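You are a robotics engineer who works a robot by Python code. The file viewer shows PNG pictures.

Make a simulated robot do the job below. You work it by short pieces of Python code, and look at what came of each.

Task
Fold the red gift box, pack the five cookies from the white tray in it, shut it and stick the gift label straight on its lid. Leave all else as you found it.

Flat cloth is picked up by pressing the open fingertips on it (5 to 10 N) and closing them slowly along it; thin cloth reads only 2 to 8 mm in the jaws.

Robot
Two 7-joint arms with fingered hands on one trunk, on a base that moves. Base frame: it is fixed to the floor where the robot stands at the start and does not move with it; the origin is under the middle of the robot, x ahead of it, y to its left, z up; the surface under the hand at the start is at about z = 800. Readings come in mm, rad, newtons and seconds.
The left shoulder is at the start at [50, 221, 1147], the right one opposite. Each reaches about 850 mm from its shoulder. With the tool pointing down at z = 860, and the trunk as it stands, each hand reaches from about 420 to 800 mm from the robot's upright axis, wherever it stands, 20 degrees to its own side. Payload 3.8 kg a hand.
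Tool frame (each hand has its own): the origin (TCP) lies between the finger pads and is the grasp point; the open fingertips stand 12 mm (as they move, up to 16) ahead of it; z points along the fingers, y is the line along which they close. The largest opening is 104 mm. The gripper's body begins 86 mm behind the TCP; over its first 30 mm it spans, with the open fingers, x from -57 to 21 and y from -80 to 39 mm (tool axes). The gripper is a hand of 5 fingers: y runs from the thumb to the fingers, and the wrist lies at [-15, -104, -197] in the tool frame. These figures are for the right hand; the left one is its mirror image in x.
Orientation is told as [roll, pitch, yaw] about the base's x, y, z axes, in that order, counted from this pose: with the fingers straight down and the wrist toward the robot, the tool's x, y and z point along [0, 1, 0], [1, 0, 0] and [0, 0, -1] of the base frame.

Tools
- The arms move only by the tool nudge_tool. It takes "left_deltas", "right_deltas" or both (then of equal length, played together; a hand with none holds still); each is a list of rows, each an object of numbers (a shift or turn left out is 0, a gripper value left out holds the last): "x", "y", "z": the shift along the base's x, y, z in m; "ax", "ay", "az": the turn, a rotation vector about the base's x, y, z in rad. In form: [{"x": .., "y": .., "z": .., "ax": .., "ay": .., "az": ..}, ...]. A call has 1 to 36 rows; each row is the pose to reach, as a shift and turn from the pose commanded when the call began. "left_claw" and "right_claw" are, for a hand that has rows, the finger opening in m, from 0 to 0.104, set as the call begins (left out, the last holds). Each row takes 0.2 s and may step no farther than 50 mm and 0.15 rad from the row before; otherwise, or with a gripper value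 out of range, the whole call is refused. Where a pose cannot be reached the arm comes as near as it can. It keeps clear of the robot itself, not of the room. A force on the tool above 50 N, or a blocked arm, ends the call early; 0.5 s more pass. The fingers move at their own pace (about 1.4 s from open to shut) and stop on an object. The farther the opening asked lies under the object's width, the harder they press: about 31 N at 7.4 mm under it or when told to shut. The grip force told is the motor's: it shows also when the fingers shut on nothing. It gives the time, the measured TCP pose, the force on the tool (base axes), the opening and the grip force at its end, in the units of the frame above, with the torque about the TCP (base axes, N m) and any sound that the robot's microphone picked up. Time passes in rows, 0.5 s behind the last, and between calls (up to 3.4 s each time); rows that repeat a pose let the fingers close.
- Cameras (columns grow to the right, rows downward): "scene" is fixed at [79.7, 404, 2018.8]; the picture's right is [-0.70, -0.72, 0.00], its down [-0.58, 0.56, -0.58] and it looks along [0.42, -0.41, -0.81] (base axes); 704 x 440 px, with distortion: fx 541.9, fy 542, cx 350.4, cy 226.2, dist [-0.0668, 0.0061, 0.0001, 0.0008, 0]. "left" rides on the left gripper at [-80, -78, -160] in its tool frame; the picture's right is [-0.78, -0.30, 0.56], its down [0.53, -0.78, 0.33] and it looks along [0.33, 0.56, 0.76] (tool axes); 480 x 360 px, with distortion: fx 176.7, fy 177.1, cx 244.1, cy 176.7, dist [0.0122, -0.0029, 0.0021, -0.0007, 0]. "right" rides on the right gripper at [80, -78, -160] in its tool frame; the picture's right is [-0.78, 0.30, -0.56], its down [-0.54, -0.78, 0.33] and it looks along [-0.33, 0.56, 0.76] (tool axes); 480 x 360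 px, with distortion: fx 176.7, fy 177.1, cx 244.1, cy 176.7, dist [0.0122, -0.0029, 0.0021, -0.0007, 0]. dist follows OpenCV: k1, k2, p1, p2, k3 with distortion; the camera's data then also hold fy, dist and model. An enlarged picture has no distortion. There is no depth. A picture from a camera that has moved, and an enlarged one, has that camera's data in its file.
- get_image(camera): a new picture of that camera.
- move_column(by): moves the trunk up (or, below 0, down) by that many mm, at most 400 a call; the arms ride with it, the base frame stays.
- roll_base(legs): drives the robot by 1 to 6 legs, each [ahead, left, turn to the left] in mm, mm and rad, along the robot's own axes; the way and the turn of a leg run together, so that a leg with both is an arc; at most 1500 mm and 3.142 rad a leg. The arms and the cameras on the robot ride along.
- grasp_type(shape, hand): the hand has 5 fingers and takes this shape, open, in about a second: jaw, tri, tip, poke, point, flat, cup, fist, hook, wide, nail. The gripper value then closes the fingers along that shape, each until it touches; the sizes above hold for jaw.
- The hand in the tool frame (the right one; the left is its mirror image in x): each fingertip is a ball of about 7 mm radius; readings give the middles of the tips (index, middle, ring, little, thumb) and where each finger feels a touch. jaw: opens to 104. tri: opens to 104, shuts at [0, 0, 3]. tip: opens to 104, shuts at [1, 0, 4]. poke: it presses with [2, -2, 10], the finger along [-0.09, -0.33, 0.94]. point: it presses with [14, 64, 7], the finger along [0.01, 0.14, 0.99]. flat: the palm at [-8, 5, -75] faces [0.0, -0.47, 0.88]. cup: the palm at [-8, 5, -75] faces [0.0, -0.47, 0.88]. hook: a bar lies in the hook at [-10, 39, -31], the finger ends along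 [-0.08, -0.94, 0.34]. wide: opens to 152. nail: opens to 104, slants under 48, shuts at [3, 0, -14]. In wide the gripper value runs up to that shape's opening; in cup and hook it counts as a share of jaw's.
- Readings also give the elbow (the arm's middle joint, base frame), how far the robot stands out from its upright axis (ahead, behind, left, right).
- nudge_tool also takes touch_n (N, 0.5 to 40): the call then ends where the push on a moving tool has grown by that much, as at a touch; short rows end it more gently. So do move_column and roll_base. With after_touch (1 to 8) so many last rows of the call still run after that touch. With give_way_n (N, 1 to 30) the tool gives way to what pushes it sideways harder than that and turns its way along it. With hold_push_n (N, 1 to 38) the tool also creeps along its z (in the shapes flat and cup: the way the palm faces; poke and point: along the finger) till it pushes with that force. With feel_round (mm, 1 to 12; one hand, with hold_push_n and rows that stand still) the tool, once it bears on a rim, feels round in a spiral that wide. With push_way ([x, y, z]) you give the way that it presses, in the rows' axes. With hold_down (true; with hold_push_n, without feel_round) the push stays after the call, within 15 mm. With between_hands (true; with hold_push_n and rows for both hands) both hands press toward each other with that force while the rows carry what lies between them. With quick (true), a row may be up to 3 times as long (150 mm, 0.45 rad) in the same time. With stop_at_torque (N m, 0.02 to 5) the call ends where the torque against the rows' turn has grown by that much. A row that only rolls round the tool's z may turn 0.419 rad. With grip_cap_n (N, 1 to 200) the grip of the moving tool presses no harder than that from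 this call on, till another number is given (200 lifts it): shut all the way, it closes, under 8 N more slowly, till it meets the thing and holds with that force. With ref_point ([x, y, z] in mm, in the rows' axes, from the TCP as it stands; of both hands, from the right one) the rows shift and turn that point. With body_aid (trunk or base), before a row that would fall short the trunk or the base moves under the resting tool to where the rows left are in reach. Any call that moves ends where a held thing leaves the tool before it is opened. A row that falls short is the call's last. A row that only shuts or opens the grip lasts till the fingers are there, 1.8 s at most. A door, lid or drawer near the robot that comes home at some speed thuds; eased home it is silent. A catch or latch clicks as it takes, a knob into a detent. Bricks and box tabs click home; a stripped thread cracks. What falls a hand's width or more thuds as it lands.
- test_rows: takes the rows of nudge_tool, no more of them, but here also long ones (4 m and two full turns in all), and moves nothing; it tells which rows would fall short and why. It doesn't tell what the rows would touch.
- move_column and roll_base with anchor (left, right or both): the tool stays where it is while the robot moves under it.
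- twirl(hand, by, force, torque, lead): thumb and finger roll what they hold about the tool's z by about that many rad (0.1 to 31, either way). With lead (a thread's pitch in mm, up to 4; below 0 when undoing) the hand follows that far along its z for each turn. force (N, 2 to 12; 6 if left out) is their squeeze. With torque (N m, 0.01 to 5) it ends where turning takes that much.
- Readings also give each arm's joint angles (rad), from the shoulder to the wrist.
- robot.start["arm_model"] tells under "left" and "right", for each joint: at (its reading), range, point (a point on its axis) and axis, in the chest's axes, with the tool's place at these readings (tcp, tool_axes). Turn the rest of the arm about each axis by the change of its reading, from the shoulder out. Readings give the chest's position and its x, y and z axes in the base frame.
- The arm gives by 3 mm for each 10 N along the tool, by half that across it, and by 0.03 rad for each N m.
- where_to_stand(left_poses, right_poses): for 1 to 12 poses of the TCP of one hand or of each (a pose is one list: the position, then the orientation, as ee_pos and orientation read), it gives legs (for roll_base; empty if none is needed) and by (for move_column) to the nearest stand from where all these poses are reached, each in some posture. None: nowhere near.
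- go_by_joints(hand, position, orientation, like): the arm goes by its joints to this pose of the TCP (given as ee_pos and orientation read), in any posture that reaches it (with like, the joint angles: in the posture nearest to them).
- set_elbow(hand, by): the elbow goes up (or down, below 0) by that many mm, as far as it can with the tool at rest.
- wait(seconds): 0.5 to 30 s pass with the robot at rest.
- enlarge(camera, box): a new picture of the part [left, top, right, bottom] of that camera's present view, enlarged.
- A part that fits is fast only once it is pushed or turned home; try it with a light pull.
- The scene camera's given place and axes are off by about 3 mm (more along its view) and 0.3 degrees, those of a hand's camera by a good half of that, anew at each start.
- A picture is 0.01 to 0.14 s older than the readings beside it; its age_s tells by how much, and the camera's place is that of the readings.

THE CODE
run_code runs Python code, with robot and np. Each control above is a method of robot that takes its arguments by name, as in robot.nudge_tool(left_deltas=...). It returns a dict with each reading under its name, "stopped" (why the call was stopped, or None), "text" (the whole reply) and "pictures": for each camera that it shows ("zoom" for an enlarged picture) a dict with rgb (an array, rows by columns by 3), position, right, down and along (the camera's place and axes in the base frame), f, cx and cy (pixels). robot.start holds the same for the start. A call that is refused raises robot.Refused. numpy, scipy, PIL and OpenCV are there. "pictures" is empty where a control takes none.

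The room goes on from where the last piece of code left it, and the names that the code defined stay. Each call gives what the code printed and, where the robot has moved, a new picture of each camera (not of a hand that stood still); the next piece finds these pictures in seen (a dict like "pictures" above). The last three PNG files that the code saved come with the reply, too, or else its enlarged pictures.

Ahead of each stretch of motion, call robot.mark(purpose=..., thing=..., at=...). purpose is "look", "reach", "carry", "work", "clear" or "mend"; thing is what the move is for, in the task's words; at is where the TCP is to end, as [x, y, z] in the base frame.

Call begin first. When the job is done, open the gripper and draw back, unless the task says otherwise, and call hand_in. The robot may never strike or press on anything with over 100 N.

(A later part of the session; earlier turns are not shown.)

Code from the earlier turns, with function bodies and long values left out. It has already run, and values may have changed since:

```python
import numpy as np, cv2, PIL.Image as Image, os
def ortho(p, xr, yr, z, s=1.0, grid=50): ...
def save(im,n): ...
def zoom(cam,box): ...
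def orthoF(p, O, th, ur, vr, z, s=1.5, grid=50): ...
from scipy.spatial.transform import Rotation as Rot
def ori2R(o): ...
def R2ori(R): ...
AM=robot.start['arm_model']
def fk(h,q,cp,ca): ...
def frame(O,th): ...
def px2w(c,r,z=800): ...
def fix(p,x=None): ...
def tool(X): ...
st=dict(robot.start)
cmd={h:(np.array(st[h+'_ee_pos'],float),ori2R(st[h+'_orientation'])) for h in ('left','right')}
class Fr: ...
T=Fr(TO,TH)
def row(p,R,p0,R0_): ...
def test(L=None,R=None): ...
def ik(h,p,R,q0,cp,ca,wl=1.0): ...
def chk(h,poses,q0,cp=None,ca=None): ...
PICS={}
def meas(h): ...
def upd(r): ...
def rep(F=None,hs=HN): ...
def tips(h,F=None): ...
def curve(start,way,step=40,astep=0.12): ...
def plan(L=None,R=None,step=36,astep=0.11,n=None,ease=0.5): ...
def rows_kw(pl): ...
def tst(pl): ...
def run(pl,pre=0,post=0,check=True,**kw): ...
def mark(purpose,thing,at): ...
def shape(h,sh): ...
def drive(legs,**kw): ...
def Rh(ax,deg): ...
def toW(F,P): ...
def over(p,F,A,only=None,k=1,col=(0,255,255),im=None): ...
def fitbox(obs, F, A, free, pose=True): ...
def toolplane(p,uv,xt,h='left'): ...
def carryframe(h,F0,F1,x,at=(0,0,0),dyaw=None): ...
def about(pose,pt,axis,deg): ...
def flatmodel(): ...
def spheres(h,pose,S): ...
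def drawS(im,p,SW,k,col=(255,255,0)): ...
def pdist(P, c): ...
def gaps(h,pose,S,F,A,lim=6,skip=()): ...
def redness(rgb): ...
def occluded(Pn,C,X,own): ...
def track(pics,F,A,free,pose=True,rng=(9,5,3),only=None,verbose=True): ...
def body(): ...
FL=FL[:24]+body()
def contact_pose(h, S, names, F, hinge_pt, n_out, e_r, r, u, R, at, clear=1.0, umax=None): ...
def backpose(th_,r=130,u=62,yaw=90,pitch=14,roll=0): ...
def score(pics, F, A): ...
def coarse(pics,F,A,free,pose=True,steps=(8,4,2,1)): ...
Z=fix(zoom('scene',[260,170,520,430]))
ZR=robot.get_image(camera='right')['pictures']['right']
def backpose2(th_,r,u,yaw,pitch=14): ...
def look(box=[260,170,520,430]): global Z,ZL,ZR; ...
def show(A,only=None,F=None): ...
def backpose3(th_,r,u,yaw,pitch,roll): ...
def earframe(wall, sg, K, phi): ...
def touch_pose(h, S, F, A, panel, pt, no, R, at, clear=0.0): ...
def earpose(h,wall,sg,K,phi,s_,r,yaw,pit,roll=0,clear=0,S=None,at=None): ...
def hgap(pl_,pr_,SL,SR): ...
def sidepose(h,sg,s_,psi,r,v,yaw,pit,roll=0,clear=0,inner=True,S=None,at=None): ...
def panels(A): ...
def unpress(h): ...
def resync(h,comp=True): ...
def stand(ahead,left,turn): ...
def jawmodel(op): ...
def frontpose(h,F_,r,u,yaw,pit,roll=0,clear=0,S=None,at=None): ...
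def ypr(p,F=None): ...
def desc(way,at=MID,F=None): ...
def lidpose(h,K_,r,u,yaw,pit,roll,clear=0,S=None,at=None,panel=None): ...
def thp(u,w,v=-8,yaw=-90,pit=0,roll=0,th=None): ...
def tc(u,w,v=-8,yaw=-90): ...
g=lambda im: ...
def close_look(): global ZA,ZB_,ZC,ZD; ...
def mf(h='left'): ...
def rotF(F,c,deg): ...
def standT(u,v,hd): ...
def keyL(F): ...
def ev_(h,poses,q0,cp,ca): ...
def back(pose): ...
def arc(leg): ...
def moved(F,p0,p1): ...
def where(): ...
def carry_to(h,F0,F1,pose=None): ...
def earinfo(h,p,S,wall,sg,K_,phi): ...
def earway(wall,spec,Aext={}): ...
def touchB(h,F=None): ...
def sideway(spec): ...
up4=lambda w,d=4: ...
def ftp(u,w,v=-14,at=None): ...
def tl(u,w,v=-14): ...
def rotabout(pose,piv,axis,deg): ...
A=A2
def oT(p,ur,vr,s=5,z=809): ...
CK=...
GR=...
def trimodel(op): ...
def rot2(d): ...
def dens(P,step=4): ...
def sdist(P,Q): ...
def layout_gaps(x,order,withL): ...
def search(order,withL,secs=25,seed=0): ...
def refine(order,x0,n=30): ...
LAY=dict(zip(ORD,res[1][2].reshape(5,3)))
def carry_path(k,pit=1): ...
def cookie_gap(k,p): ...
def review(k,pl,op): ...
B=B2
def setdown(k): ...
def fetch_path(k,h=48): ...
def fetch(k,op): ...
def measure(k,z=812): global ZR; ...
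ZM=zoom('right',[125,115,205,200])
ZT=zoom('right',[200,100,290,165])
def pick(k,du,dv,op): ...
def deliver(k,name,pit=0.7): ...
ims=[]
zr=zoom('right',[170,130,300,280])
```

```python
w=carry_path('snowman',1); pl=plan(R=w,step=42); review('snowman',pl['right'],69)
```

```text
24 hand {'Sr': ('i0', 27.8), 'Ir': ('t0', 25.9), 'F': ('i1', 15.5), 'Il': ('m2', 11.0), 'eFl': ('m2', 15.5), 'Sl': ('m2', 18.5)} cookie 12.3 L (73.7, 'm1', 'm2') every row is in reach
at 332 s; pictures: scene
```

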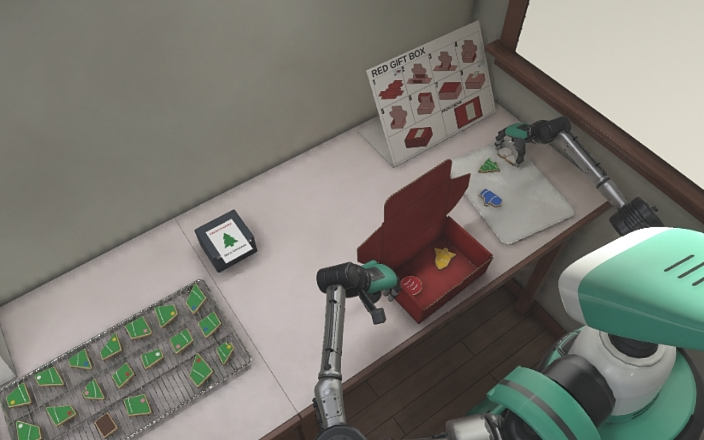

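```python
deliver('snowman','white snowman cookie',1); print(st['stands out'])
```

```text
26 hand {'Sr': ('t0', 26.6), 'Ir': ('t0', 27.6), 'F': ('i1', 15.5), 'Il': ('m2', 11.0), 'eFl': ('m2', 15.5), 'Sl': ('m2', 18.5)} cookie 12.3 L (73.1, 'm1', 'm2') every row is in reach
t 337.5 stopped: None
  right uvw [-41.2 -42.2  27. ] ypr [93.4  1.1  0.2] err [ 1.4 -0.1  1. ] F [-0.2  0.5  0.3] M [0.01, 0.03, 0.01] w 66.6 5.8 q [ 0.8   0.41 -0.8   1.72  1.24 -1.4  -0.77]
  | right_touch: [[8.8, 34.3, 3.6], [-8.7, 33.5, 4.7], -, -, [-0.5, -35.4, 3.3]]
t 338.9 stopped: stopped in row 4 (right hand): the force on the tool changed by as much as was asked; the commanded pose now lies on the row's line, as far along as the tool got
  right uvw [-40.9 -43.5  15.4] ypr [93.3  1.   0.1] err [0. 0. 0.] F [-0.2  0.9  1.5] M [-0.04, 0.04, 0.03] w 66.2 5.8 q [ 0.79  0.42 -0.81  1.7   1.23 -1.39 -0.79]
  | right_touch: [[9.4, 34.5, 3.8], [-9.0, 32.6, 3.8], -, -, [-0.1, -37.6, 4.3]]
[525.0, 384.0, 538.0, 396.0]
at 339 s; pictures: scene, right, a2.png
```

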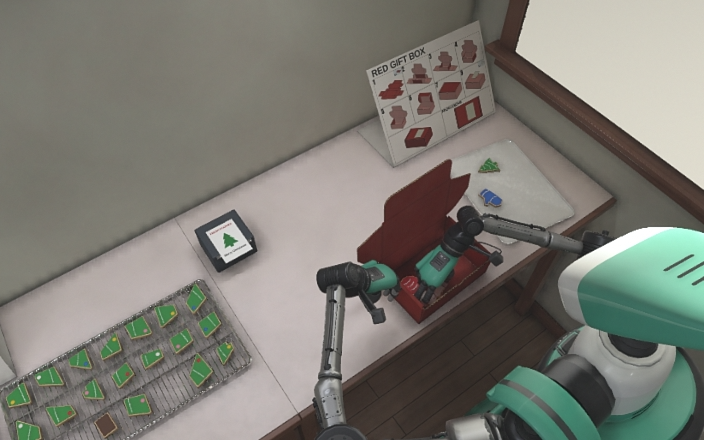

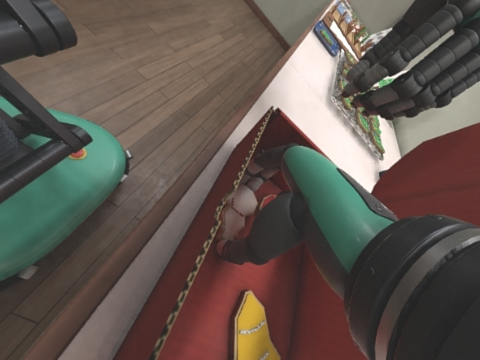

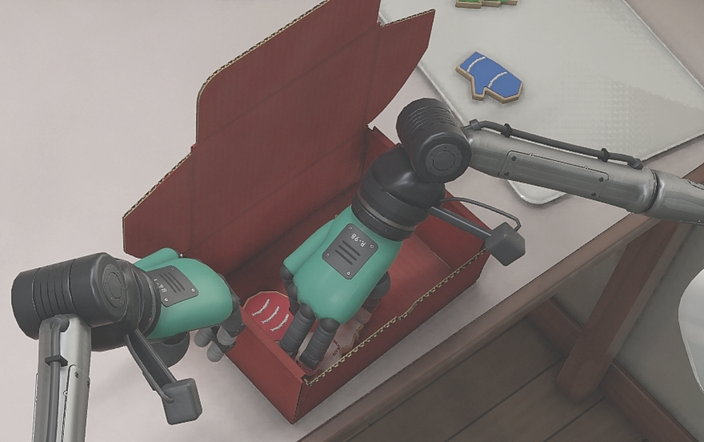

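```python
fetch('mitten',77); measure('mitten'); ok=pick('mitten',0,0,77)
zr=zoom('right',[170,130,300,280]); save(zr['rgb'],'a2.png')
```

```text
21 hand {'F': ('i1', 16.1), 'eFl': ('m2', 14.0), 'Sl': ('m2', 17.0), 'Il': ('m2', 9.5), 'eFr': ('t0', 24.8), 'Sr': ('i0', 20.3), 'Ir': ('t0', 19.8)} cookie None L (71.3, 'm1', 'm2') every row is in reach
t 345.1 stopped: None
  right uvw [524.9 198.5  47.1] ypr [2.8 1.3 0.1] err [ 0.3 -0.9 -0.9] F [ 0.6  0.1 -1.4] M [0.01, -0.01, 0.02] w 77.5 0.1 q [ 0.52  0.85 -0.31  1.76  0.7  -1.21  0.37]
[641.0, 384.0, 538.0, 512.0]
t 347.5 stopped: stopped in row 5 (right hand): the force on the tool changed by as much as was asked; the commanded pose now lies on the row's line, as far along as the tool got
  right uvw [524.3 197.9  16.3] ypr [ 2.9  1.2 -0.1] err [0. 0. 0.] F [-0.1  0.6  1.1] M [0.0, 0.1, -0.02] w 77.2 0.1 q [ 0.48  0.83 -0.32  1.73  0.67 -1.14  0.37]
  | right_touch: [-, -, -, -, [2.8, -51.5, 10.0]]
[[524.0, 146.5, 5.2]]
t 349.3 stopped: None
  right uvw [524.7 197.4  16. ] ypr [ 2.9  1.3 -0.1] err [-0.5 -0.4  0. ] F [0.4 0.2 1.4] M [-0.02, 0.06, 0.0] w 63.5 6.4 q [ 0.48  0.83 -0.32  1.73  0.67 -1.14  0.37]
  | left_mean force: [0.09, 0.06, -0.11]
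  | right_mean force: [-0.03, -0.08, 1.57]
  | right_touch: [[7.9, 31.6, 4.3], [-8.8, 34.9, 5.0], -, -, [-0.4, -36.9, 4.2]]
[[515.3, 228.7, 12.4], [531.8, 232.8, 11.8], [527.0, 160.7, 11.0]]
at 349 s; pictures: scene, right, a1.png, a2.png
```

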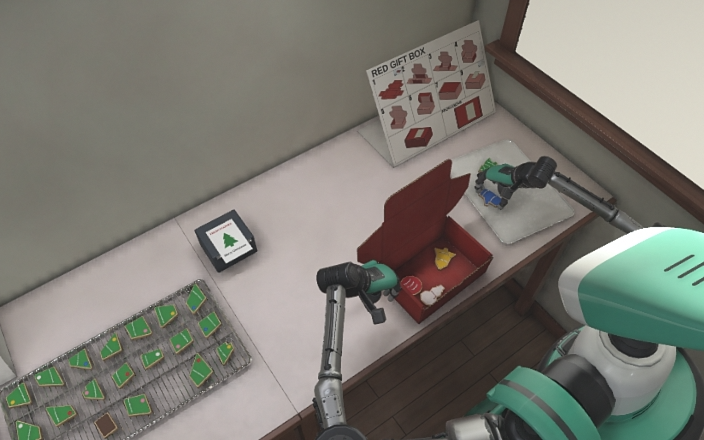

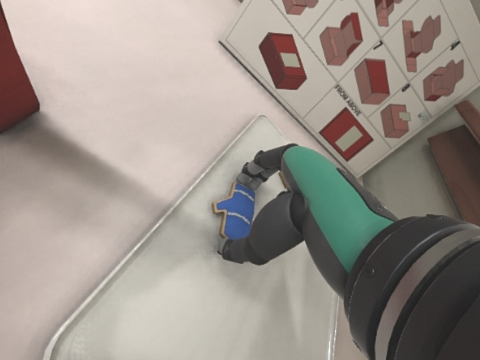

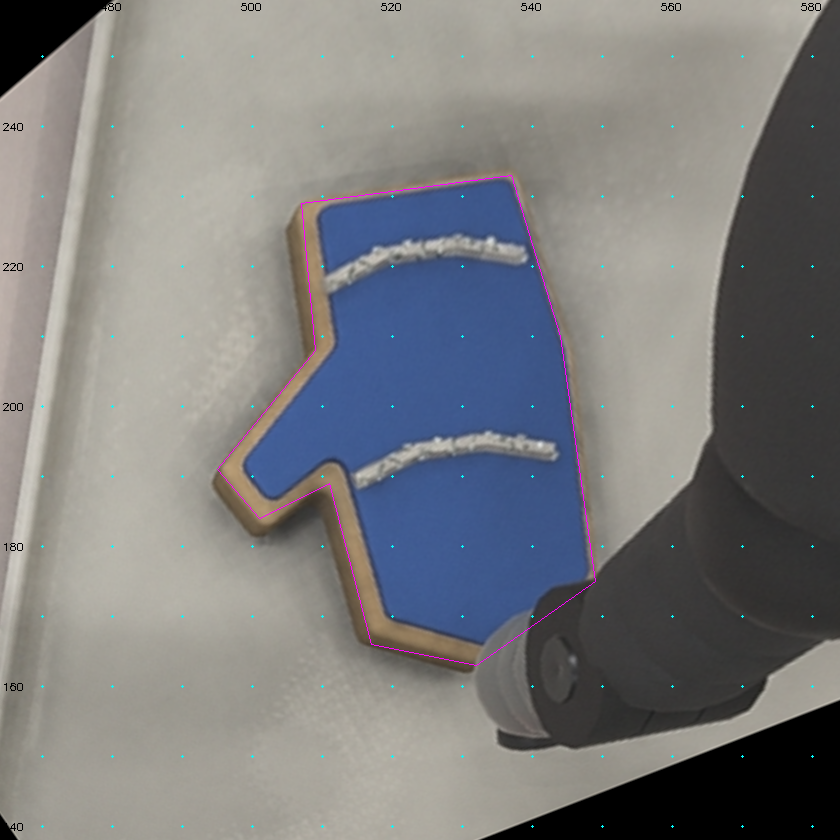

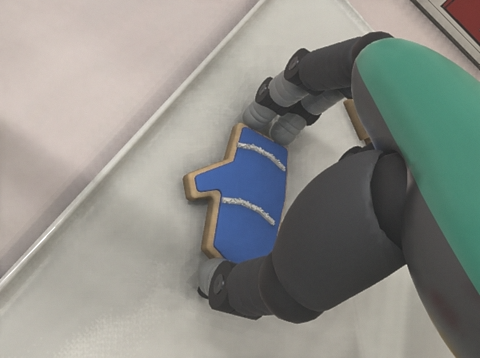

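```python
deliver('mitten','blue mitten cookie',1)
```

```text
19 hand {'Sr': ('t0', 20.3), 'Ir': ('t1', 13.0), 'eFr': ('t1', 17.5), 'F': ('t2', 13.2)} cookie 16.4 L (151.3, 'm2', 'm2') every row is in reach
t 353.5 stopped: None
  right uvw [ 42.5 -34.   26.1] ypr [70.2  1.1 -0.2] err [1.  2.3 0.1] F [ 0.1  0.1 -1.4] M [-0.01, 0.01, -0.01] w 63.4 5.9 q [ 0.62  0.66 -0.65  1.94  1.14 -1.27 -0.48]
  | right_touch: [[8.4, 32.0, 4.2], [-8.3, 34.5, 4.8], -, -, [-2.1, -33.9, 2.9]]
t 355.0 stopped: stopped in row 4 (right hand): the force on the tool changed by as much as was asked; the commanded pose now lies on the row's line, as far along as the tool got
  right uvw [ 45.5 -34.6  15.3] ypr [70.1  1.1 -0.3] err [0. 0. 0.] F [-0.6 -0.4  0.4] M [0.02, -0.01, 0.01] w 63.4 6.3 q [ 0.61  0.66 -0.66  1.92  1.14 -1.24 -0.5 ]
  | right_touch: [[9.1, 32.3, 3.7], [-9.0, 33.9, 3.7], -, -, [-1.6, -35.1, 4.8]]
at 355 s; pictures: scene, right, a2.png
```

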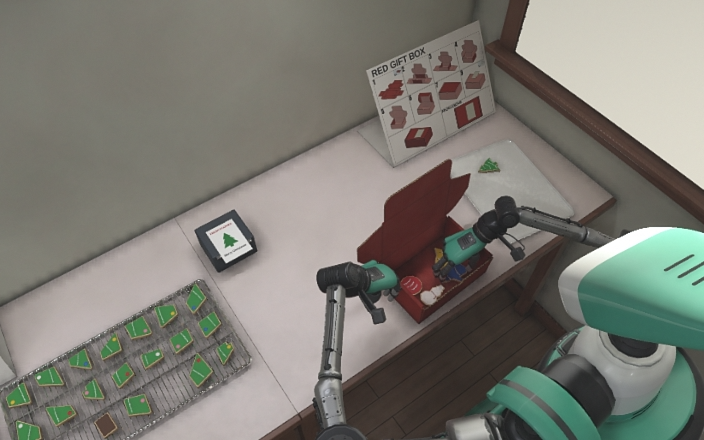

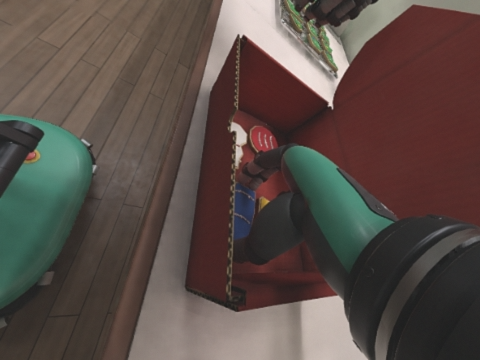

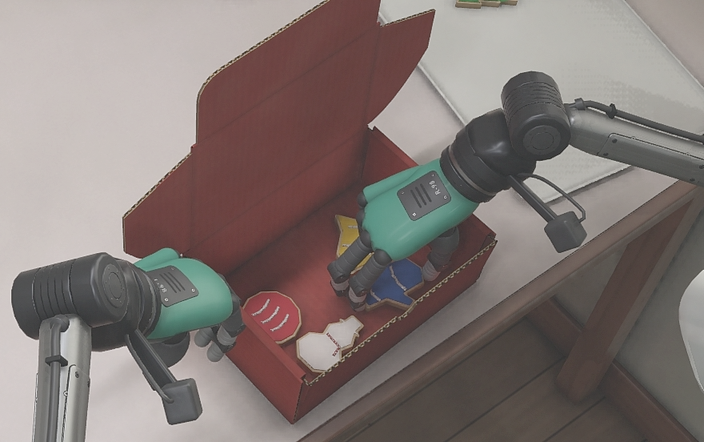

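```python
fetch('tree',77); measure('tree')
```

```text
19 hand {'F': ('t2', 13.3), 'eFr': ('t1', 14.1), 'Sr': ('t0', 14.3), 'Ir': ('t0', 8.9), 'eKr': ('m0', 25.7)} cookie None L (149.6, 'm2', 'm2') every row is in reach
t 360.8 stopped: None
  right uvw [613.3 288.5  48.6] ypr [-7.9  0.7  0.2] err [-1.5 -0.   0.6] F [ 0.7 -0.3  0.3] M [-0.01, 0.0, -0.02] w 77.9 0.1 q [ 0.86  0.73 -0.39  1.22  0.67 -1.13  0.24]
[724.0, 384.0, 538.0, 488.0]
at 361 s; pictures: scene, right, a1.png
```

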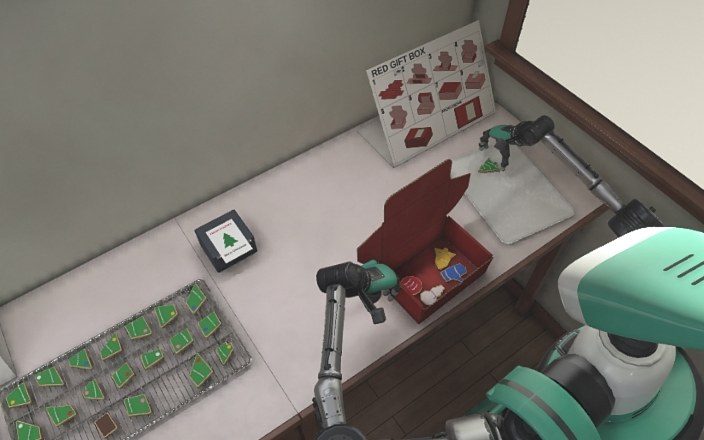

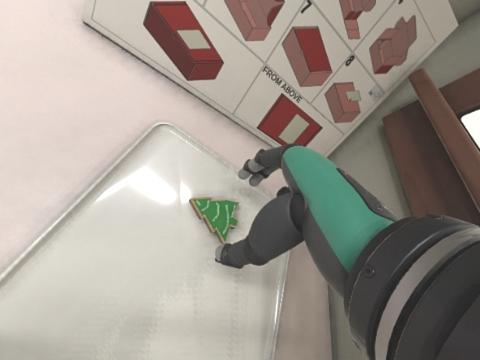

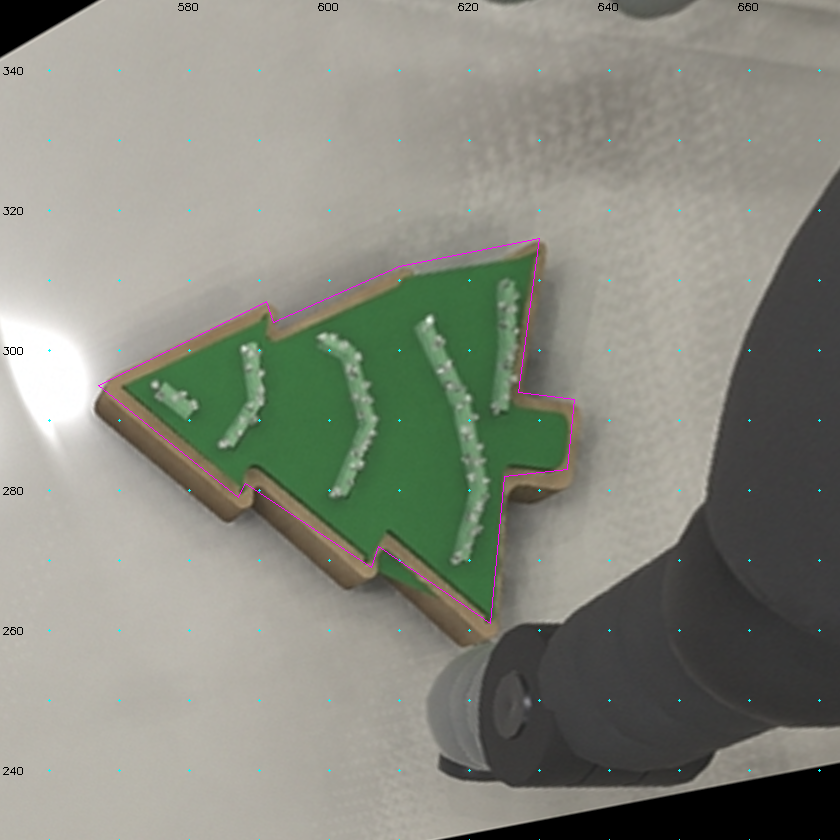

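```python
zc=zoom('right',[130,0,440,170]); save(g(zc['rgb']),'a3.png')
pick('tree',0,0,62)
```

```text
t 363.2 stopped: stopped in row 5 (right hand): the force on the tool changed by as much as was asked; the commanded pose now lies on the row's line, as far along as the tool got
  right uvw [613.  290.8  16.5] ypr [-7.7  0.7  0.2] err [0. 0. 0.] F [-0.3  0.4  0.4] M [0.01, 0.0, 0.03] w 63.1 0.1 q [ 0.84  0.7  -0.4   1.15  0.65 -1.06  0.22]
  | right_touch: [-, -, -, -, [4.3, -42.8, 12.1]]
[[602.9, 249.1, 3.9]]
t 364.9 stopped: None
  right uvw [613.  290.6  16.8] ypr [-7.7  0.7  0.2] err [-0.2  0.   0.6] F [-0.3 -0.5  0.4] M [0.04, 0.02, -0.02] w 35.4 5.5 q [ 0.84  0.7  -0.4   1.15  0.65 -1.06  0.22]
  | left_mean force: [-0.14, 0.42, -0.17]
  | right_mean force: [-0.33, 0.14, 1.66]
  | right_touch: [[5.7, 16.6, 4.5], [-8.3, 20.2, 4.2], -, -, [-0.2, -25.4, 5.3]]
[[609.6, 307.8, 12.5], [624.0, 309.5, 12.8], [609.8, 265.4, 11.2]]
at 365 s; pictures: scene, right, a3.png
```

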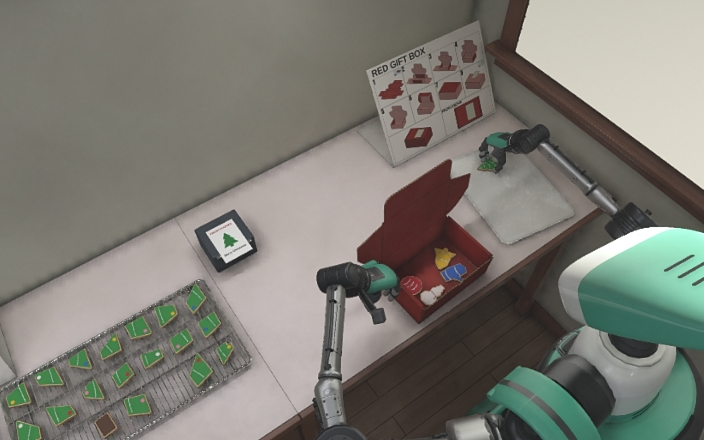

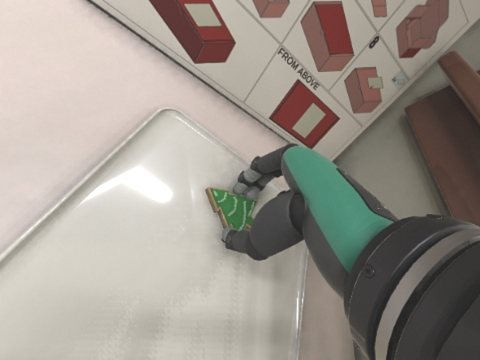

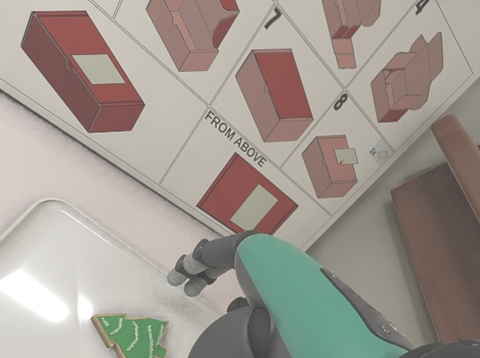

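```python
deliver('tree','green tree cookie',0.7)
```

```text
19 hand {'wr': ('m2', 20.4), 'Sr': ('m0', 27.4), 'lid': ('m2', 13.2), 'Ir': ('m0', 27.0), 'K': ('m2', 11.0)} cookie 26.6 L (34.2, 'm2', 'cam') every row is in reach
t 369.1 stopped: None
  right uvw [ 1.8 23.2 26. ] ypr [-17.6   0.9  -0.1] err [ 1.5 -1.2  0. ] F [-0.3 -0.4  0.3] M [0.01, 0.0, 0.02] w 35.4 5.8 q [ 0.77  0.29 -0.95  1.83  0.06 -1.73  1.19]
  | right_touch: [[6.0, 16.6, 4.2], [-8.1, 19.9, 4.6], -, -, [-1.1, -22.9, 4.0]]
t 370.6 stopped: stopped in row 4 (right hand): the force on the tool changed by as much as was asked; the commanded pose now lies on the row's line, as far along as the tool got
  right uvw [-0.1 22.3 15.6] ypr [-18.    0.6   0.1] err [0. 0. 0.] F [ 0.4 -0.3  1. ] M [0.04, 0.06, 0.01] w 35.3 5.9 q [ 0.76  0.29 -0.96  1.82  0.05 -1.72  1.2 ]
  | right_touch: [[6.8, 17.4, 4.5], [-9.3, 19.6, 3.9], -, -, [-0.1, -23.2, 4.5]]
at 371 s; pictures: scene, right, a2.png
```

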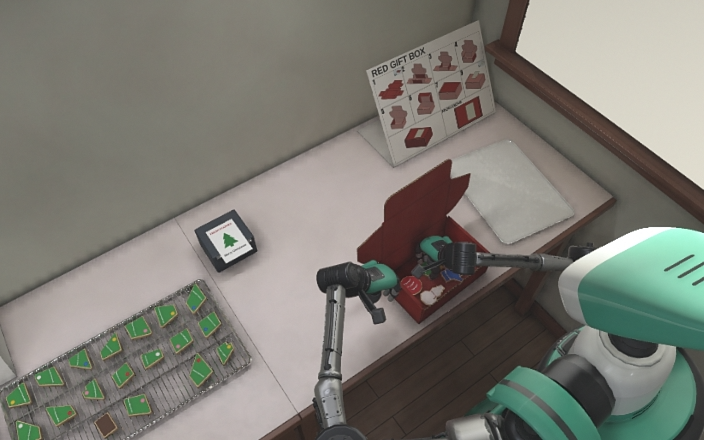

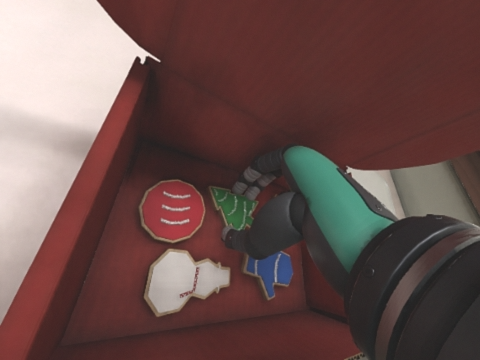

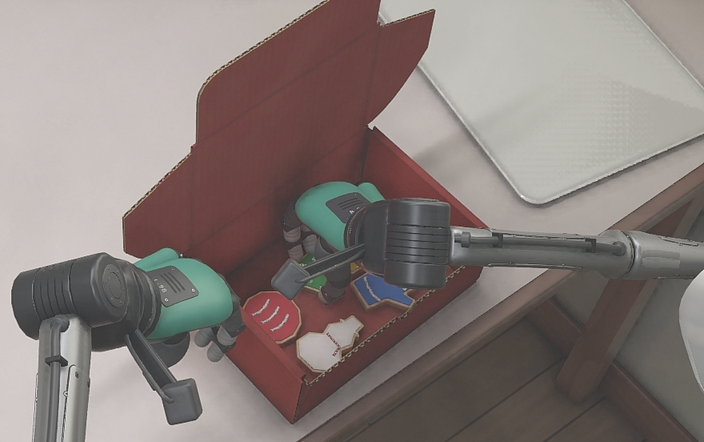

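```python
zc=zoom('scene',[355,15,505,170]); save(cv2.resize(g(zc['rgb']),None,fx=1.6,fy=1.6,interpolation=cv2.INTER_CUBIC),'a3.png')
look([340,140,520,335])
B1,A1=track([Z,ZR,ZL],B,dict(A),['K','lid','F','wl','wr','tuck'])
show(A1,F=B1)
print(T.inv(B1.P(0,0)),np.degrees(B1.th-T.th))
```

```text
shift [-2.2 -0.4  0. ] {'K': 87.1, 'lid': -0.4, 'F': 86.3, 'wl': -1.8, 'wr': 1.6, 'tuck': 3.3} n 299 med 1.02
[226.1170879   99.09818299   0.        ] 4.080002746989928
at 371 s; pictures: o1.png, o2.png, o3.png
```

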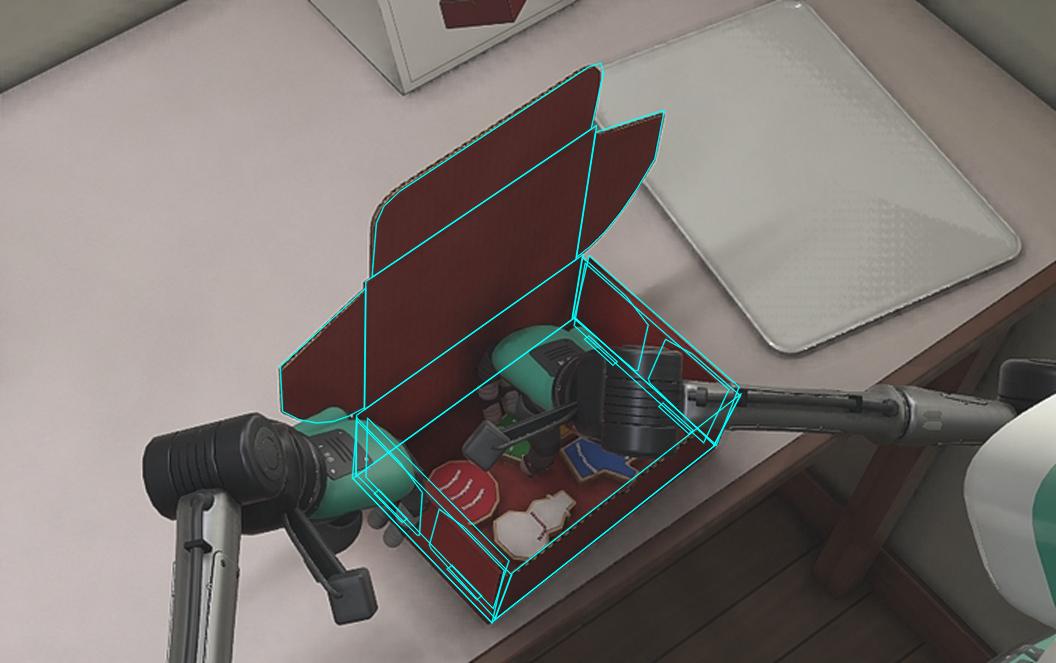

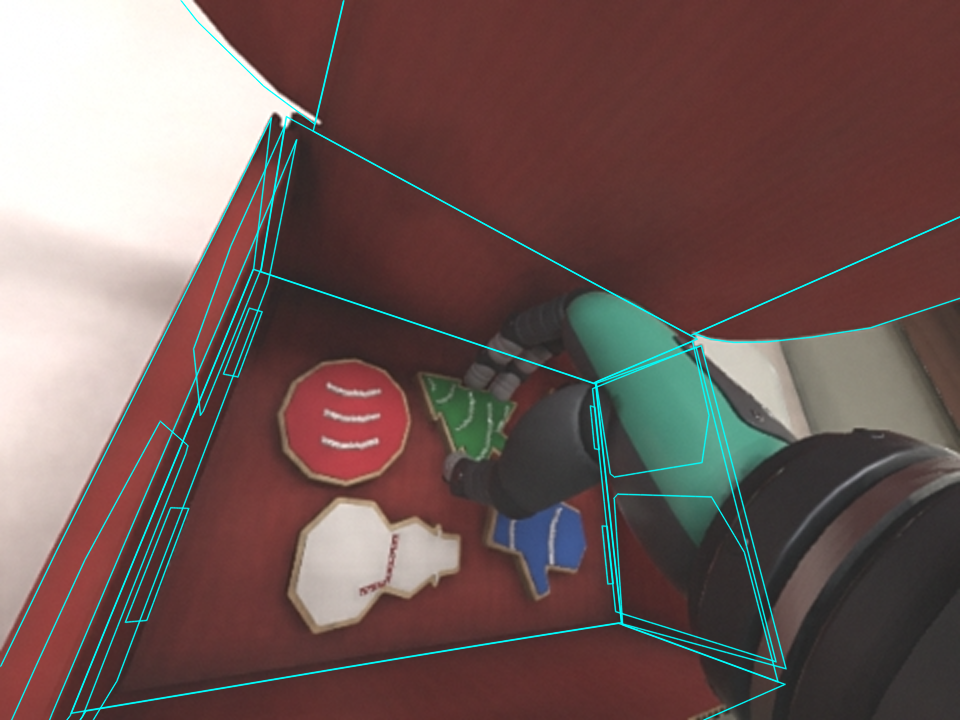

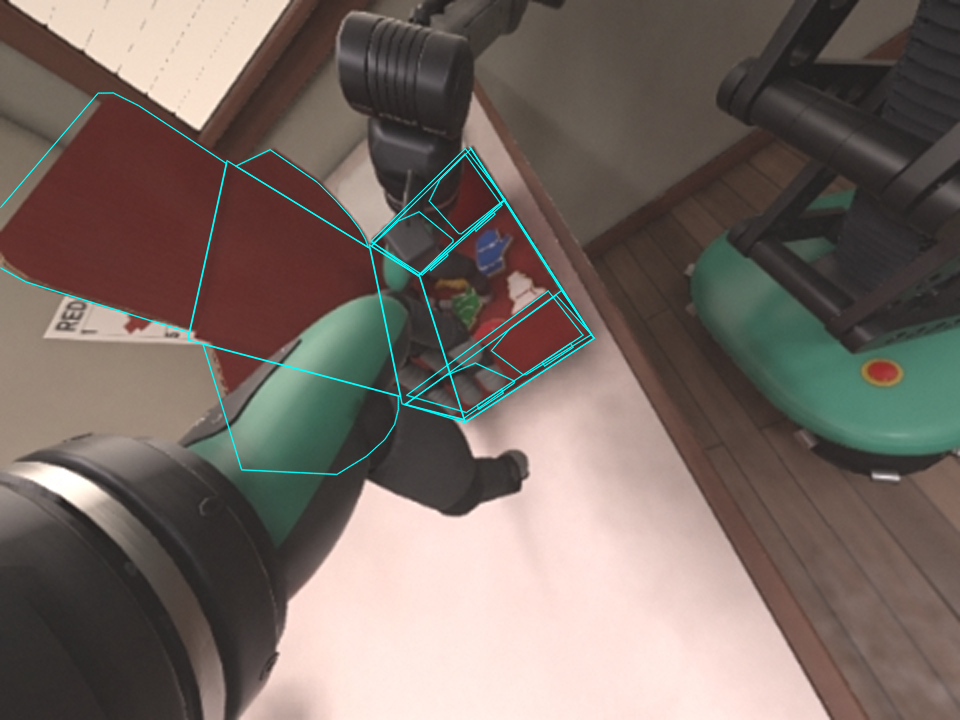

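```python
B,A=B1,A1
save(cv2.resize(g(zc['rgb']),None,fx=1.6,fy=1.6,interpolation=cv2.INTER_CUBIC),'a3.png')
Pn=panels(dict(A,K=90,lid=0,wl=0,wr=0,tuck=0))
for k in ['K','lid','tuck','wl','wr','F']: print(k,Pn[k].round(1).tolist())
print(FL)
print(st['chest position'],st['chest axes'],B.inv(st['chest position']))
```

```text
K [[-115.5, 77.0, 2.0], [115.5, 77.0, 2.0], [115.5, 77.0, 85.5], [-115.5, 77.0, 85.5]]
lid [[-108.0, 77.0, 85.5], [108.0, 77.0, 85.5], [108.0, 77.0, 236.0], [-108.0, 77.0, 236.0]]
tuck [[-102.5, 77.0, 236.0], [102.5, 77.0, 236.0], [102.5, 77.0, 295.0], [97.0, 77.0, 308.0], [84.0, 77.0, 313.0], [-84.0, 77.0, 313.0], [-97.0, 77.0, 308.0], [-102.5, 77.0, 295.0]]
wl [[-108.0, 77.0, 88.0], [-122.0, 77.0, 90.5], [-137.0, 77.0, 97.0], [-152.0, 77.0, 109.0], [-167.0, 77.0, 127.0], [-181.0, 77.0, 150.0], [-181.0, 77.0, 203.0], [-108.0, 77.0, 229.0]]
wr [[108.0, 77.0, 88.0], [122.0, 77.0, 90.5], [137.0, 77.0, 97.0], [152.0, 77.0, 109.0], [167.0, 77.0, 127.0], [181.0, 77.0, 150.0], [181.0, 77.0, 203.0], [108.0, 77.0, 229.0]]
F [[-115.5, -77.0, 2.0], [115.5, -77.0, 2.0], [115.5, -82.3, 84.8], [-115.5, -82.3, 84.8]]
[('i0', array([ 11.4,  96.2, -25.4]), 7), ('i0.22', array([ 10.872 ,  79.6879, -34.1703]), 9), ('i0.5', array([ 10.2   ,  58.6725, -45.3325]), 10.5), ('i0.75', array([  9.6    ,  39.90875, -55.29875]), 10), ('i1', array([  9.   ,  21.145, -65.265]), 13), ('m0', array([-11.3, 106.1, -19.4]), 7), ('m0.22', array([-11.014  ,  87.45104, -29.30528]), 9), ('m0.5', array([-10.65 ,  63.716, -41.912]), 10.5), ('m0.75', array([-10.325,  42.524, -53.168]), 10), ('m1', array([-10.   ,  21.332, -64.424]), 13), ('r0', array([-33.6,  97.9, -24. ]), 7), ('r0.22', array([-32.368  ,  80.80512, -33.07984]), 9), ('r0.5', array([-30.8  ,  59.048, -44.636]), 10.5), ('r0.75',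 array([-29.4  ,  39.622, -54.954]), 10), ('r1', array([-28.   ,  20.196, -65.272]), 13), ('l0', array([-54.8,  72.4, -32.4]), 7), ('l0.22', array([-52.644 ,  58.8018, -39.6226]), 9), ('l0.5', array([-49.9  ,  41.495, -48.815]), 10.5), ('l0.75', array([-47.45  ,  26.0425, -57.0225]), 10), ('l1', array([-45.  ,  10.59, -65.23]), 13), ('t0', array([ 39.8,  56.7, -46.7]), 7.5), ('t1', array([ 39.,  33., -59.]), 10), ('t2', array([ 33.,   5., -74.]), 12), ('t3', array([ 24., -20., -90.]), 16), ('p1', array([  2.,   0., -88.]), 19), ('p2', array([-18.,   0., -90.]), 22), ('p3', array([-38.,  -8., -90.]), 19), ('p4', array([  -4.,  -30., -108.]), 23), ('p5', array([ -30.,  -30., -108.]), 25), ('w0', array([ -15.,  -52., -128.]), 31), ('w1', array([ -15.,  -71., -153.]), 35), ('w2', array([ -15., -104., -197.]), 45), ('cam', array([  84.,  -84., -170.]), 21)]
[-24.2, -159.2, 1153.6] [[0.9838, -0.113, -0.1392], [0.1141, 0.9935, 0.0], [0.1383, -0.0158, 0.9903]] [ -36.95928741 -472.31672694  353.6       ]
at 371 s; pictures: a3.png
```

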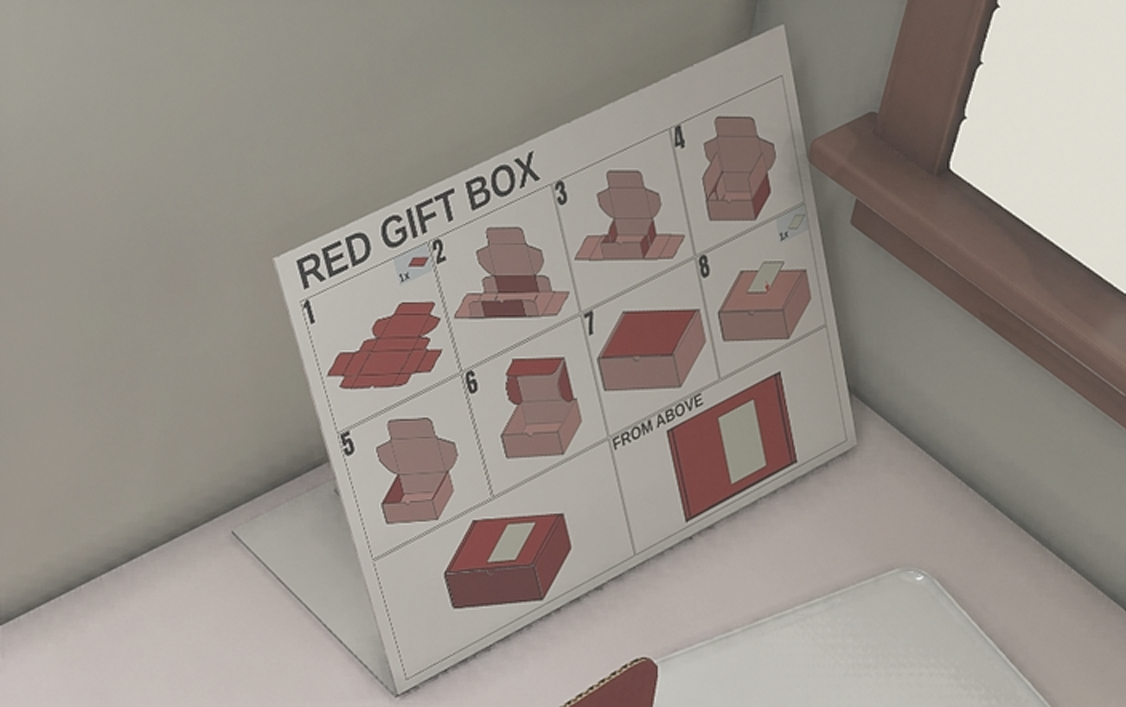

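```python
def thumb(op): return np.array([0,-(op+14)/2,2.5])
def wingpose(h,th,d,s,op,roll=62,yaw=0,F=None,A_=None):
    F=F or B; A_=A_ or A; sg=1 if h=='right' else -1
    k=np.radians(A_['K']); l=k+np.radians(A_['lid']); es=np.array([0,np.cos(l),np.sin(l)]); ed=np.array([0,-np.sin(l),np.cos(l)]); eo=np.array([sg,0,0.])
    H=np.array([sg*108,77+83.5*np.cos(k),2+83.5*np.sin(k)])+s*es; t=np.radians(th)
    c=H+d*(np.cos(t)*eo+np.sin(t)*ed)+8.9*(np.sin(t)*eo-np.cos(t)*ed)
    return F.pose(*c,sg*yaw,0,sg*roll,at=thumb(op))
WP=[(-14,63,60),(0,62,60),(20,61,60),(45,59,62),(70,57,70),(90,55,78),(110,53,84),(128,51,86),(143,49,86)]
opw=62
Rp=(cmd['right'][0]+np.array([0,0,-4.]),cmd['right'][1])
for th,d,s in WP:
    p=wingpose('left',th,d,s,opw); A_=dict(A,wl=max(th,0))
    print(th,B.inv(p[0]).round(),gaps('left',p,jawmodel(opw),B,A_,lim=12),'| R:',gaps('right',Rp,trimodel(56),B,A_,lim=25,skip=('base',)),hgap(p,Rp,jawmodel(opw),trimodel(56)))
ps=[wingpose('left',*w,opw) for w in WP]
print(ev_('left',ps,np.array(st['left_joint angles']),st['chest position'],st['chest axes']))
print(AM['left']['range'],st['left_joint angles']); rep(B)
ps=[wingpose('right',*w,opw) for w in WP]
print(ev_('right',ps,np.array(st['right_joint angles']),st['chest position'],st['chest axes']))
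im=orthoF(ZR,B.P(0,0),B.th,(-125,125),(-90,90),810,s=4,grid=25)
for op in (56,):
    for n,c,r in spheres('right',Rp,trimodel(op)):
        if n in('i0','m0','t0'):
            c=B.inv(c); cv2.circle(im,(int((c[0]+125)*4),int((90-c[1])*4)),int(r*4),(255,255,255),1); print(n,c.round(1))
save(g(im),'a1.png')
```

```text
-14 [-169.  147.  145.] {'wl': ('t1', 7.5)} | R: {'K': ('m2', 5.6), 'table': ('m0', 0.5), 'lid': ('i4', 23.9)} (129.2, 't0', 'cam')
0 [-172.  132.  146.] {'wl': ('t1', -2.5)} | R: {'K': ('m2', 5.6), 'table': ('m0', 0.5), 'lid': ('i4', 23.9)} (117.2, 't0', 'cam')
20 [-171.  110.  147.] {'wl': ('t0', -1.0)} | R: {'K': ('m2', 5.6), 'table': ('m0', 0.5), 'lid': ('i4', 23.9)} (98.1, 't0', 'cam')
45 [-158.   87.  150.] {'wl': ('t0', -0.8)} | R: {'K': ('m2', 5.6), 'table': ('m0', 0.5), 'lid': ('i4', 23.9)} (72.4, 't0', 'cam')
70 [-138.   73.  159.] {'wl': ('t0', -0.4)} | R: {'K': ('m2', 5.6), 'table': ('m0', 0.5), 'lid': ('i4', 23.9)} (48.2, 't0', 'cam')
90 [-119.   69.  168.] {'wl': ('t0', -0.1)} | R: {'K': ('m2', 5.6), 'table': ('m0', 0.5), 'lid': ('i4', 23.9), 'wl': ('cam', 24.6)} (35.5, 't1', 'cam')
110 [-100.   71.  173.] {'wl': ('t0', 0.2)} | R: {'K': ('m2', 5.6), 'table': ('m0', 0.5), 'lid': ('i4', 23.9)} (31.5, 't1', 'cam')
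128 [-86.  79. 175.] {'wl': ('t0', 0.5)} | R: {'K': ('m2', 5.6), 'table': ('m0', 0.5), 'lid': ('i4', 23.9)} (37.5, 't1', 'cam')
143 [-76.  88. 175.] {'wl': ('t0', 0.7)} | R: {'K': ('m2', 5.6), 'table': ('m0', 0.5), 'lid': ('i4', 23.9)} (47.2, 't1', 'cam')
[(0, 495, [1.9, -0.6, 0.4]), (0, 481, [1.7, -0.7, 0.5]), (0, 460, [1.6, -0.7, 0.6]), (0, 436, [1.5, -0.8, 0.7]), (0, 416, [1.4, -0.8, 0.8]), (0, 408, [1.3, -0.8, 0.8]), (0, 407, [1.2, -0.8, 0.9]), (0, 413, [1.2, -0.8, 1.0]), (0, 422, [1.2, -0.7, 1.0])]
[[-1.15192, 2.96706], [-0.40143, 2.56563], [-2.56563, 2.56563], [0.03491, 2.51327], [-2.86234, 2.86234], [-2.00713, 2.00713], [-3.00197, 3.00197]] [1.559, 1.103, -1.442, 1.82, 2.016, -1.176, -0.956]
t 370.6 stopped: stopped in row 4 (right hand): the force on the tool changed by as much as was asked; the commanded pose now lies on the row's line, as far along as the tool got
  left uvw [-198.8  -20.5  132.5] ypr [-91.2  -0.2  -0.1] err [-2.3 -1.2 -2.5] F [ 0.5 -0.1  0. ] M [0.02, 0.0, -0.01] w 34.2 0.0 q [ 1.56  1.1  -1.44  1.82  2.02 -1.18 -0.96]
  right uvw [ 2.  22.7 15.6] ypr [-18.1   0.6   0.1] err [0. 0. 0.] F [ 0.4 -0.3  1. ] M [0.04, 0.06, 0.01] w 35.3 5.9 q [ 0.76  0.29 -0.96  1.82  0.05 -1.72  1.2 ]
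  | right_touch: [[6.8, 17.4, 4.5], [-9.3, 19.6, 3.9], -, -, [-0.1, -23.2, 4.5]]
[(0, 523, [1.6, -1.0, 0.3]), (0, 510, [1.6, -1.0, 0.3]), (0, 489, [1.6, -1.0, 0.4]), (0, 464, [1.5, -1.0, 0.4]), (0, 442, [1.5, -1.0, 0.5]), (0, 431, [1.5, -0.9, 0.6]), (0, 427, [1.4, -0.9, 0.7]), (0, 430, [1.4, -0.9, 0.7]), (0, 438, [1.4, -0.9, 0.7])]
i0 [ 5.3 58.5  8.5]
m0 [21.5 53.2  8. ]
t0 [ -9.1 -11.4   8.7]
at 371 s; pictures: a1.png
```

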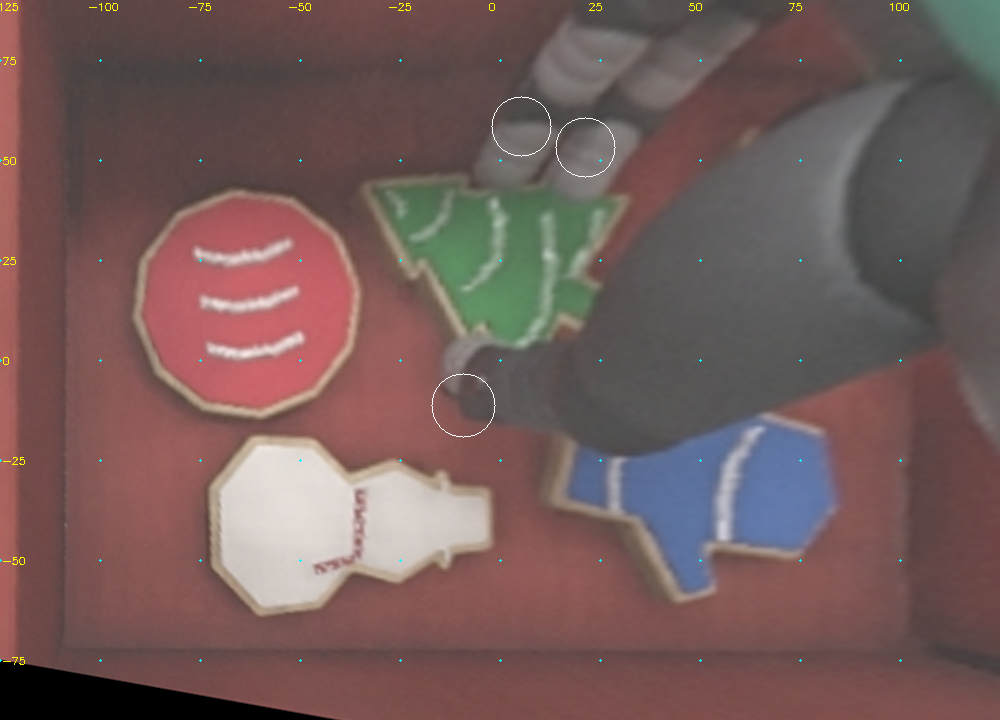

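```python
p0=wingpose('left',*WP[0],opw)
from scipy.spatial.transform import Slerp
def mix(Ra,Rb,t): return Slerp([0,1],Rot.from_matrix([Ra,Rb]))(t).as_matrix()
Ra=cmd['left'][1]
wL=[(B.P(-225,35,146),mix(Ra,p0[1],0.45)),(B.P(-222,105,150),mix(Ra,p0[1],0.85)),(B.P(-203,146,148),p0[1]),p0]
pl=plan(L=wL,step=30)
def worst(h,ps,S,A_=None,lim=30,skip=('base',),F=None):
    m={}
    for i,p in enumerate(ps):
        for n,(s_,v) in gaps(h,p,S,F or B,A_ or A,lim=lim,skip=skip).items():
            if v<m.get(n,('',99))[1]: m[n]=(s_,v,i)
    return m
print(len(pl['left']),worst('left',pl['left'],jawmodel(opw)),tst(pl))
assert min(v[1] for k,v in worst('left',pl['left'],jawmodel(opw)).items())>4
n=len(pl['left']); c=cmd['right']
pl['right']=[(c[0]+B.V(-0.7,-2,0)*min(1,max(0,(i-3)/4)),c[1]) for i in range(n)]
mark('reach','left wing of the gift box',p0[0])
r=run(pl,left_claw=opw/1000,right_claw=0.056); rep(B); print(tips('right'),tips('left'))
ZR=PICS['right']; im=orthoF(ZR,B.P(0,0),B.th,(-125,125),(-90,90),810,s=4,grid=25); save(g(im),'a1.png')
```

```text
22 {'wl': ('t1', 5.3, 21)} every row is in reach
t 375.4 stopped: None
  left uvw [-169.   143.6  141.5] ypr [ -0.4   0.2 -62.2] err [-3.   0.1 -3.6] F [ 0.  -0.4 -0.1] M [-0.01, -0.02, 0.01] w 63.5 0.0 q [ 1.34  1.01 -1.44  1.5   2.41 -0.38  0.14]
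  right uvw [ 1.9 19.8 15.7] ypr [-18.2   0.9  -0.1] err [-1.  -0.5  0.1] F [-0.1 -0.   0.4] M [0.0, -0.03, -0.01] w 56.7 0.1 q [ 0.75  0.29 -0.96  1.82  0.04 -1.72  1.21]
[[  4.9  55.3  12.5]
 [ 21.8  50.9  11.9]
 [ 22.5   3.9  71.9]
 [ 33.8  -0.2  77.9]
 [ -9.2 -14.7  12.3]] [[-162.7  181.7  144.8]
 [-169.7  182.2  129.7]
 [-180.1  181.4  117.2]
 [-198.9  184.5  110.2]
 [-165.8  104.6  140.4]]
Traceback (most recent call last):
  File "code171", line 19, in <module>
    ZR=PICS['right']; im=orthoF(ZR,B.P(0,0),B.th,(-125,125),(-90,90),810,s=4,grid=25); save(g(im),'a1.png')
       ~~~~^^^^^^^^^
KeyError: 'right'
at 375 s; pictures: scene, right, left
```

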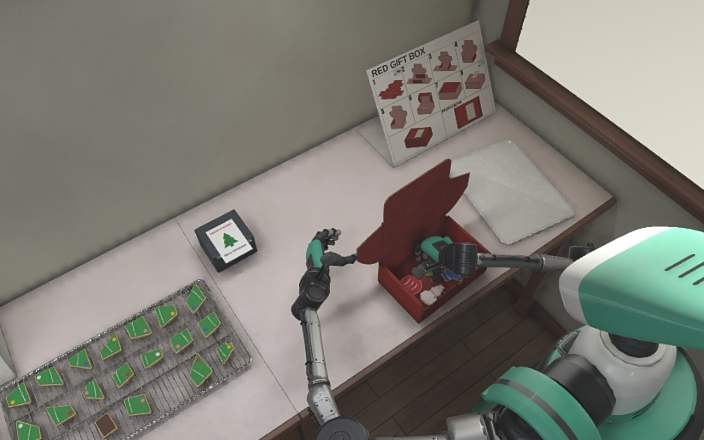

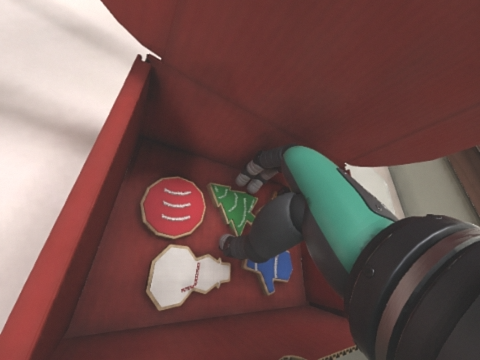

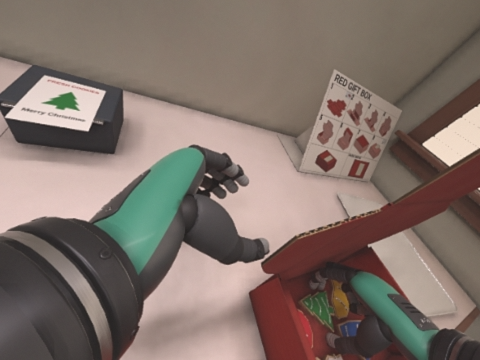

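```python
LAB1=fix(zoom('left',[0,50,140,160])); save(g(LAB1['rgb']),'a1.png')
mark('work','hold the gift box down',cmd['right'][0]+np.array([0,0,-3]))
r=run({'right':[cmd['right']]*4},hold_push_n=22,hold_down=True,push_way=[0,0,-1],check=False); rep(B); print(touchB('right'))
```

```text
t 376.3 stopped: None
  left uvw [-167.7  144.3  141.6] ypr [ -0.5   0.2 -62.2] err [-2.4 -1.3 -3.5] F [ 0.1  0.3 -0.9] M [-0.03, -0.04, 0.0] w 63.5 0.1 q [ 1.34  1.   -1.43  1.5   2.41 -0.39  0.13]
  right uvw [ 0.8 20.2 14.7] ypr [-18.1   0.2   0.6] err [-1.9  0.7  4. ] F [ 1.  -0.1 20.3] M [0.29, 0.6, -0.01] w 56.3 0.1 q [ 0.74  0.29 -0.95  1.82  0.05 -1.7   1.2 ]
  | left_mean force: [0.24, 0.12, 0.13]
  | right_mean force: [0.21, -0.69, 12.59]
  | right_touch: [-, [-13.1, 33.3, 12.3], -, -, [2.5, -39.9, 11.5]]
[[23.4, 47.9, 2.4], [-14.1, -16.9, 3.1]]
at 376 s; pictures: scene, a1.png
```

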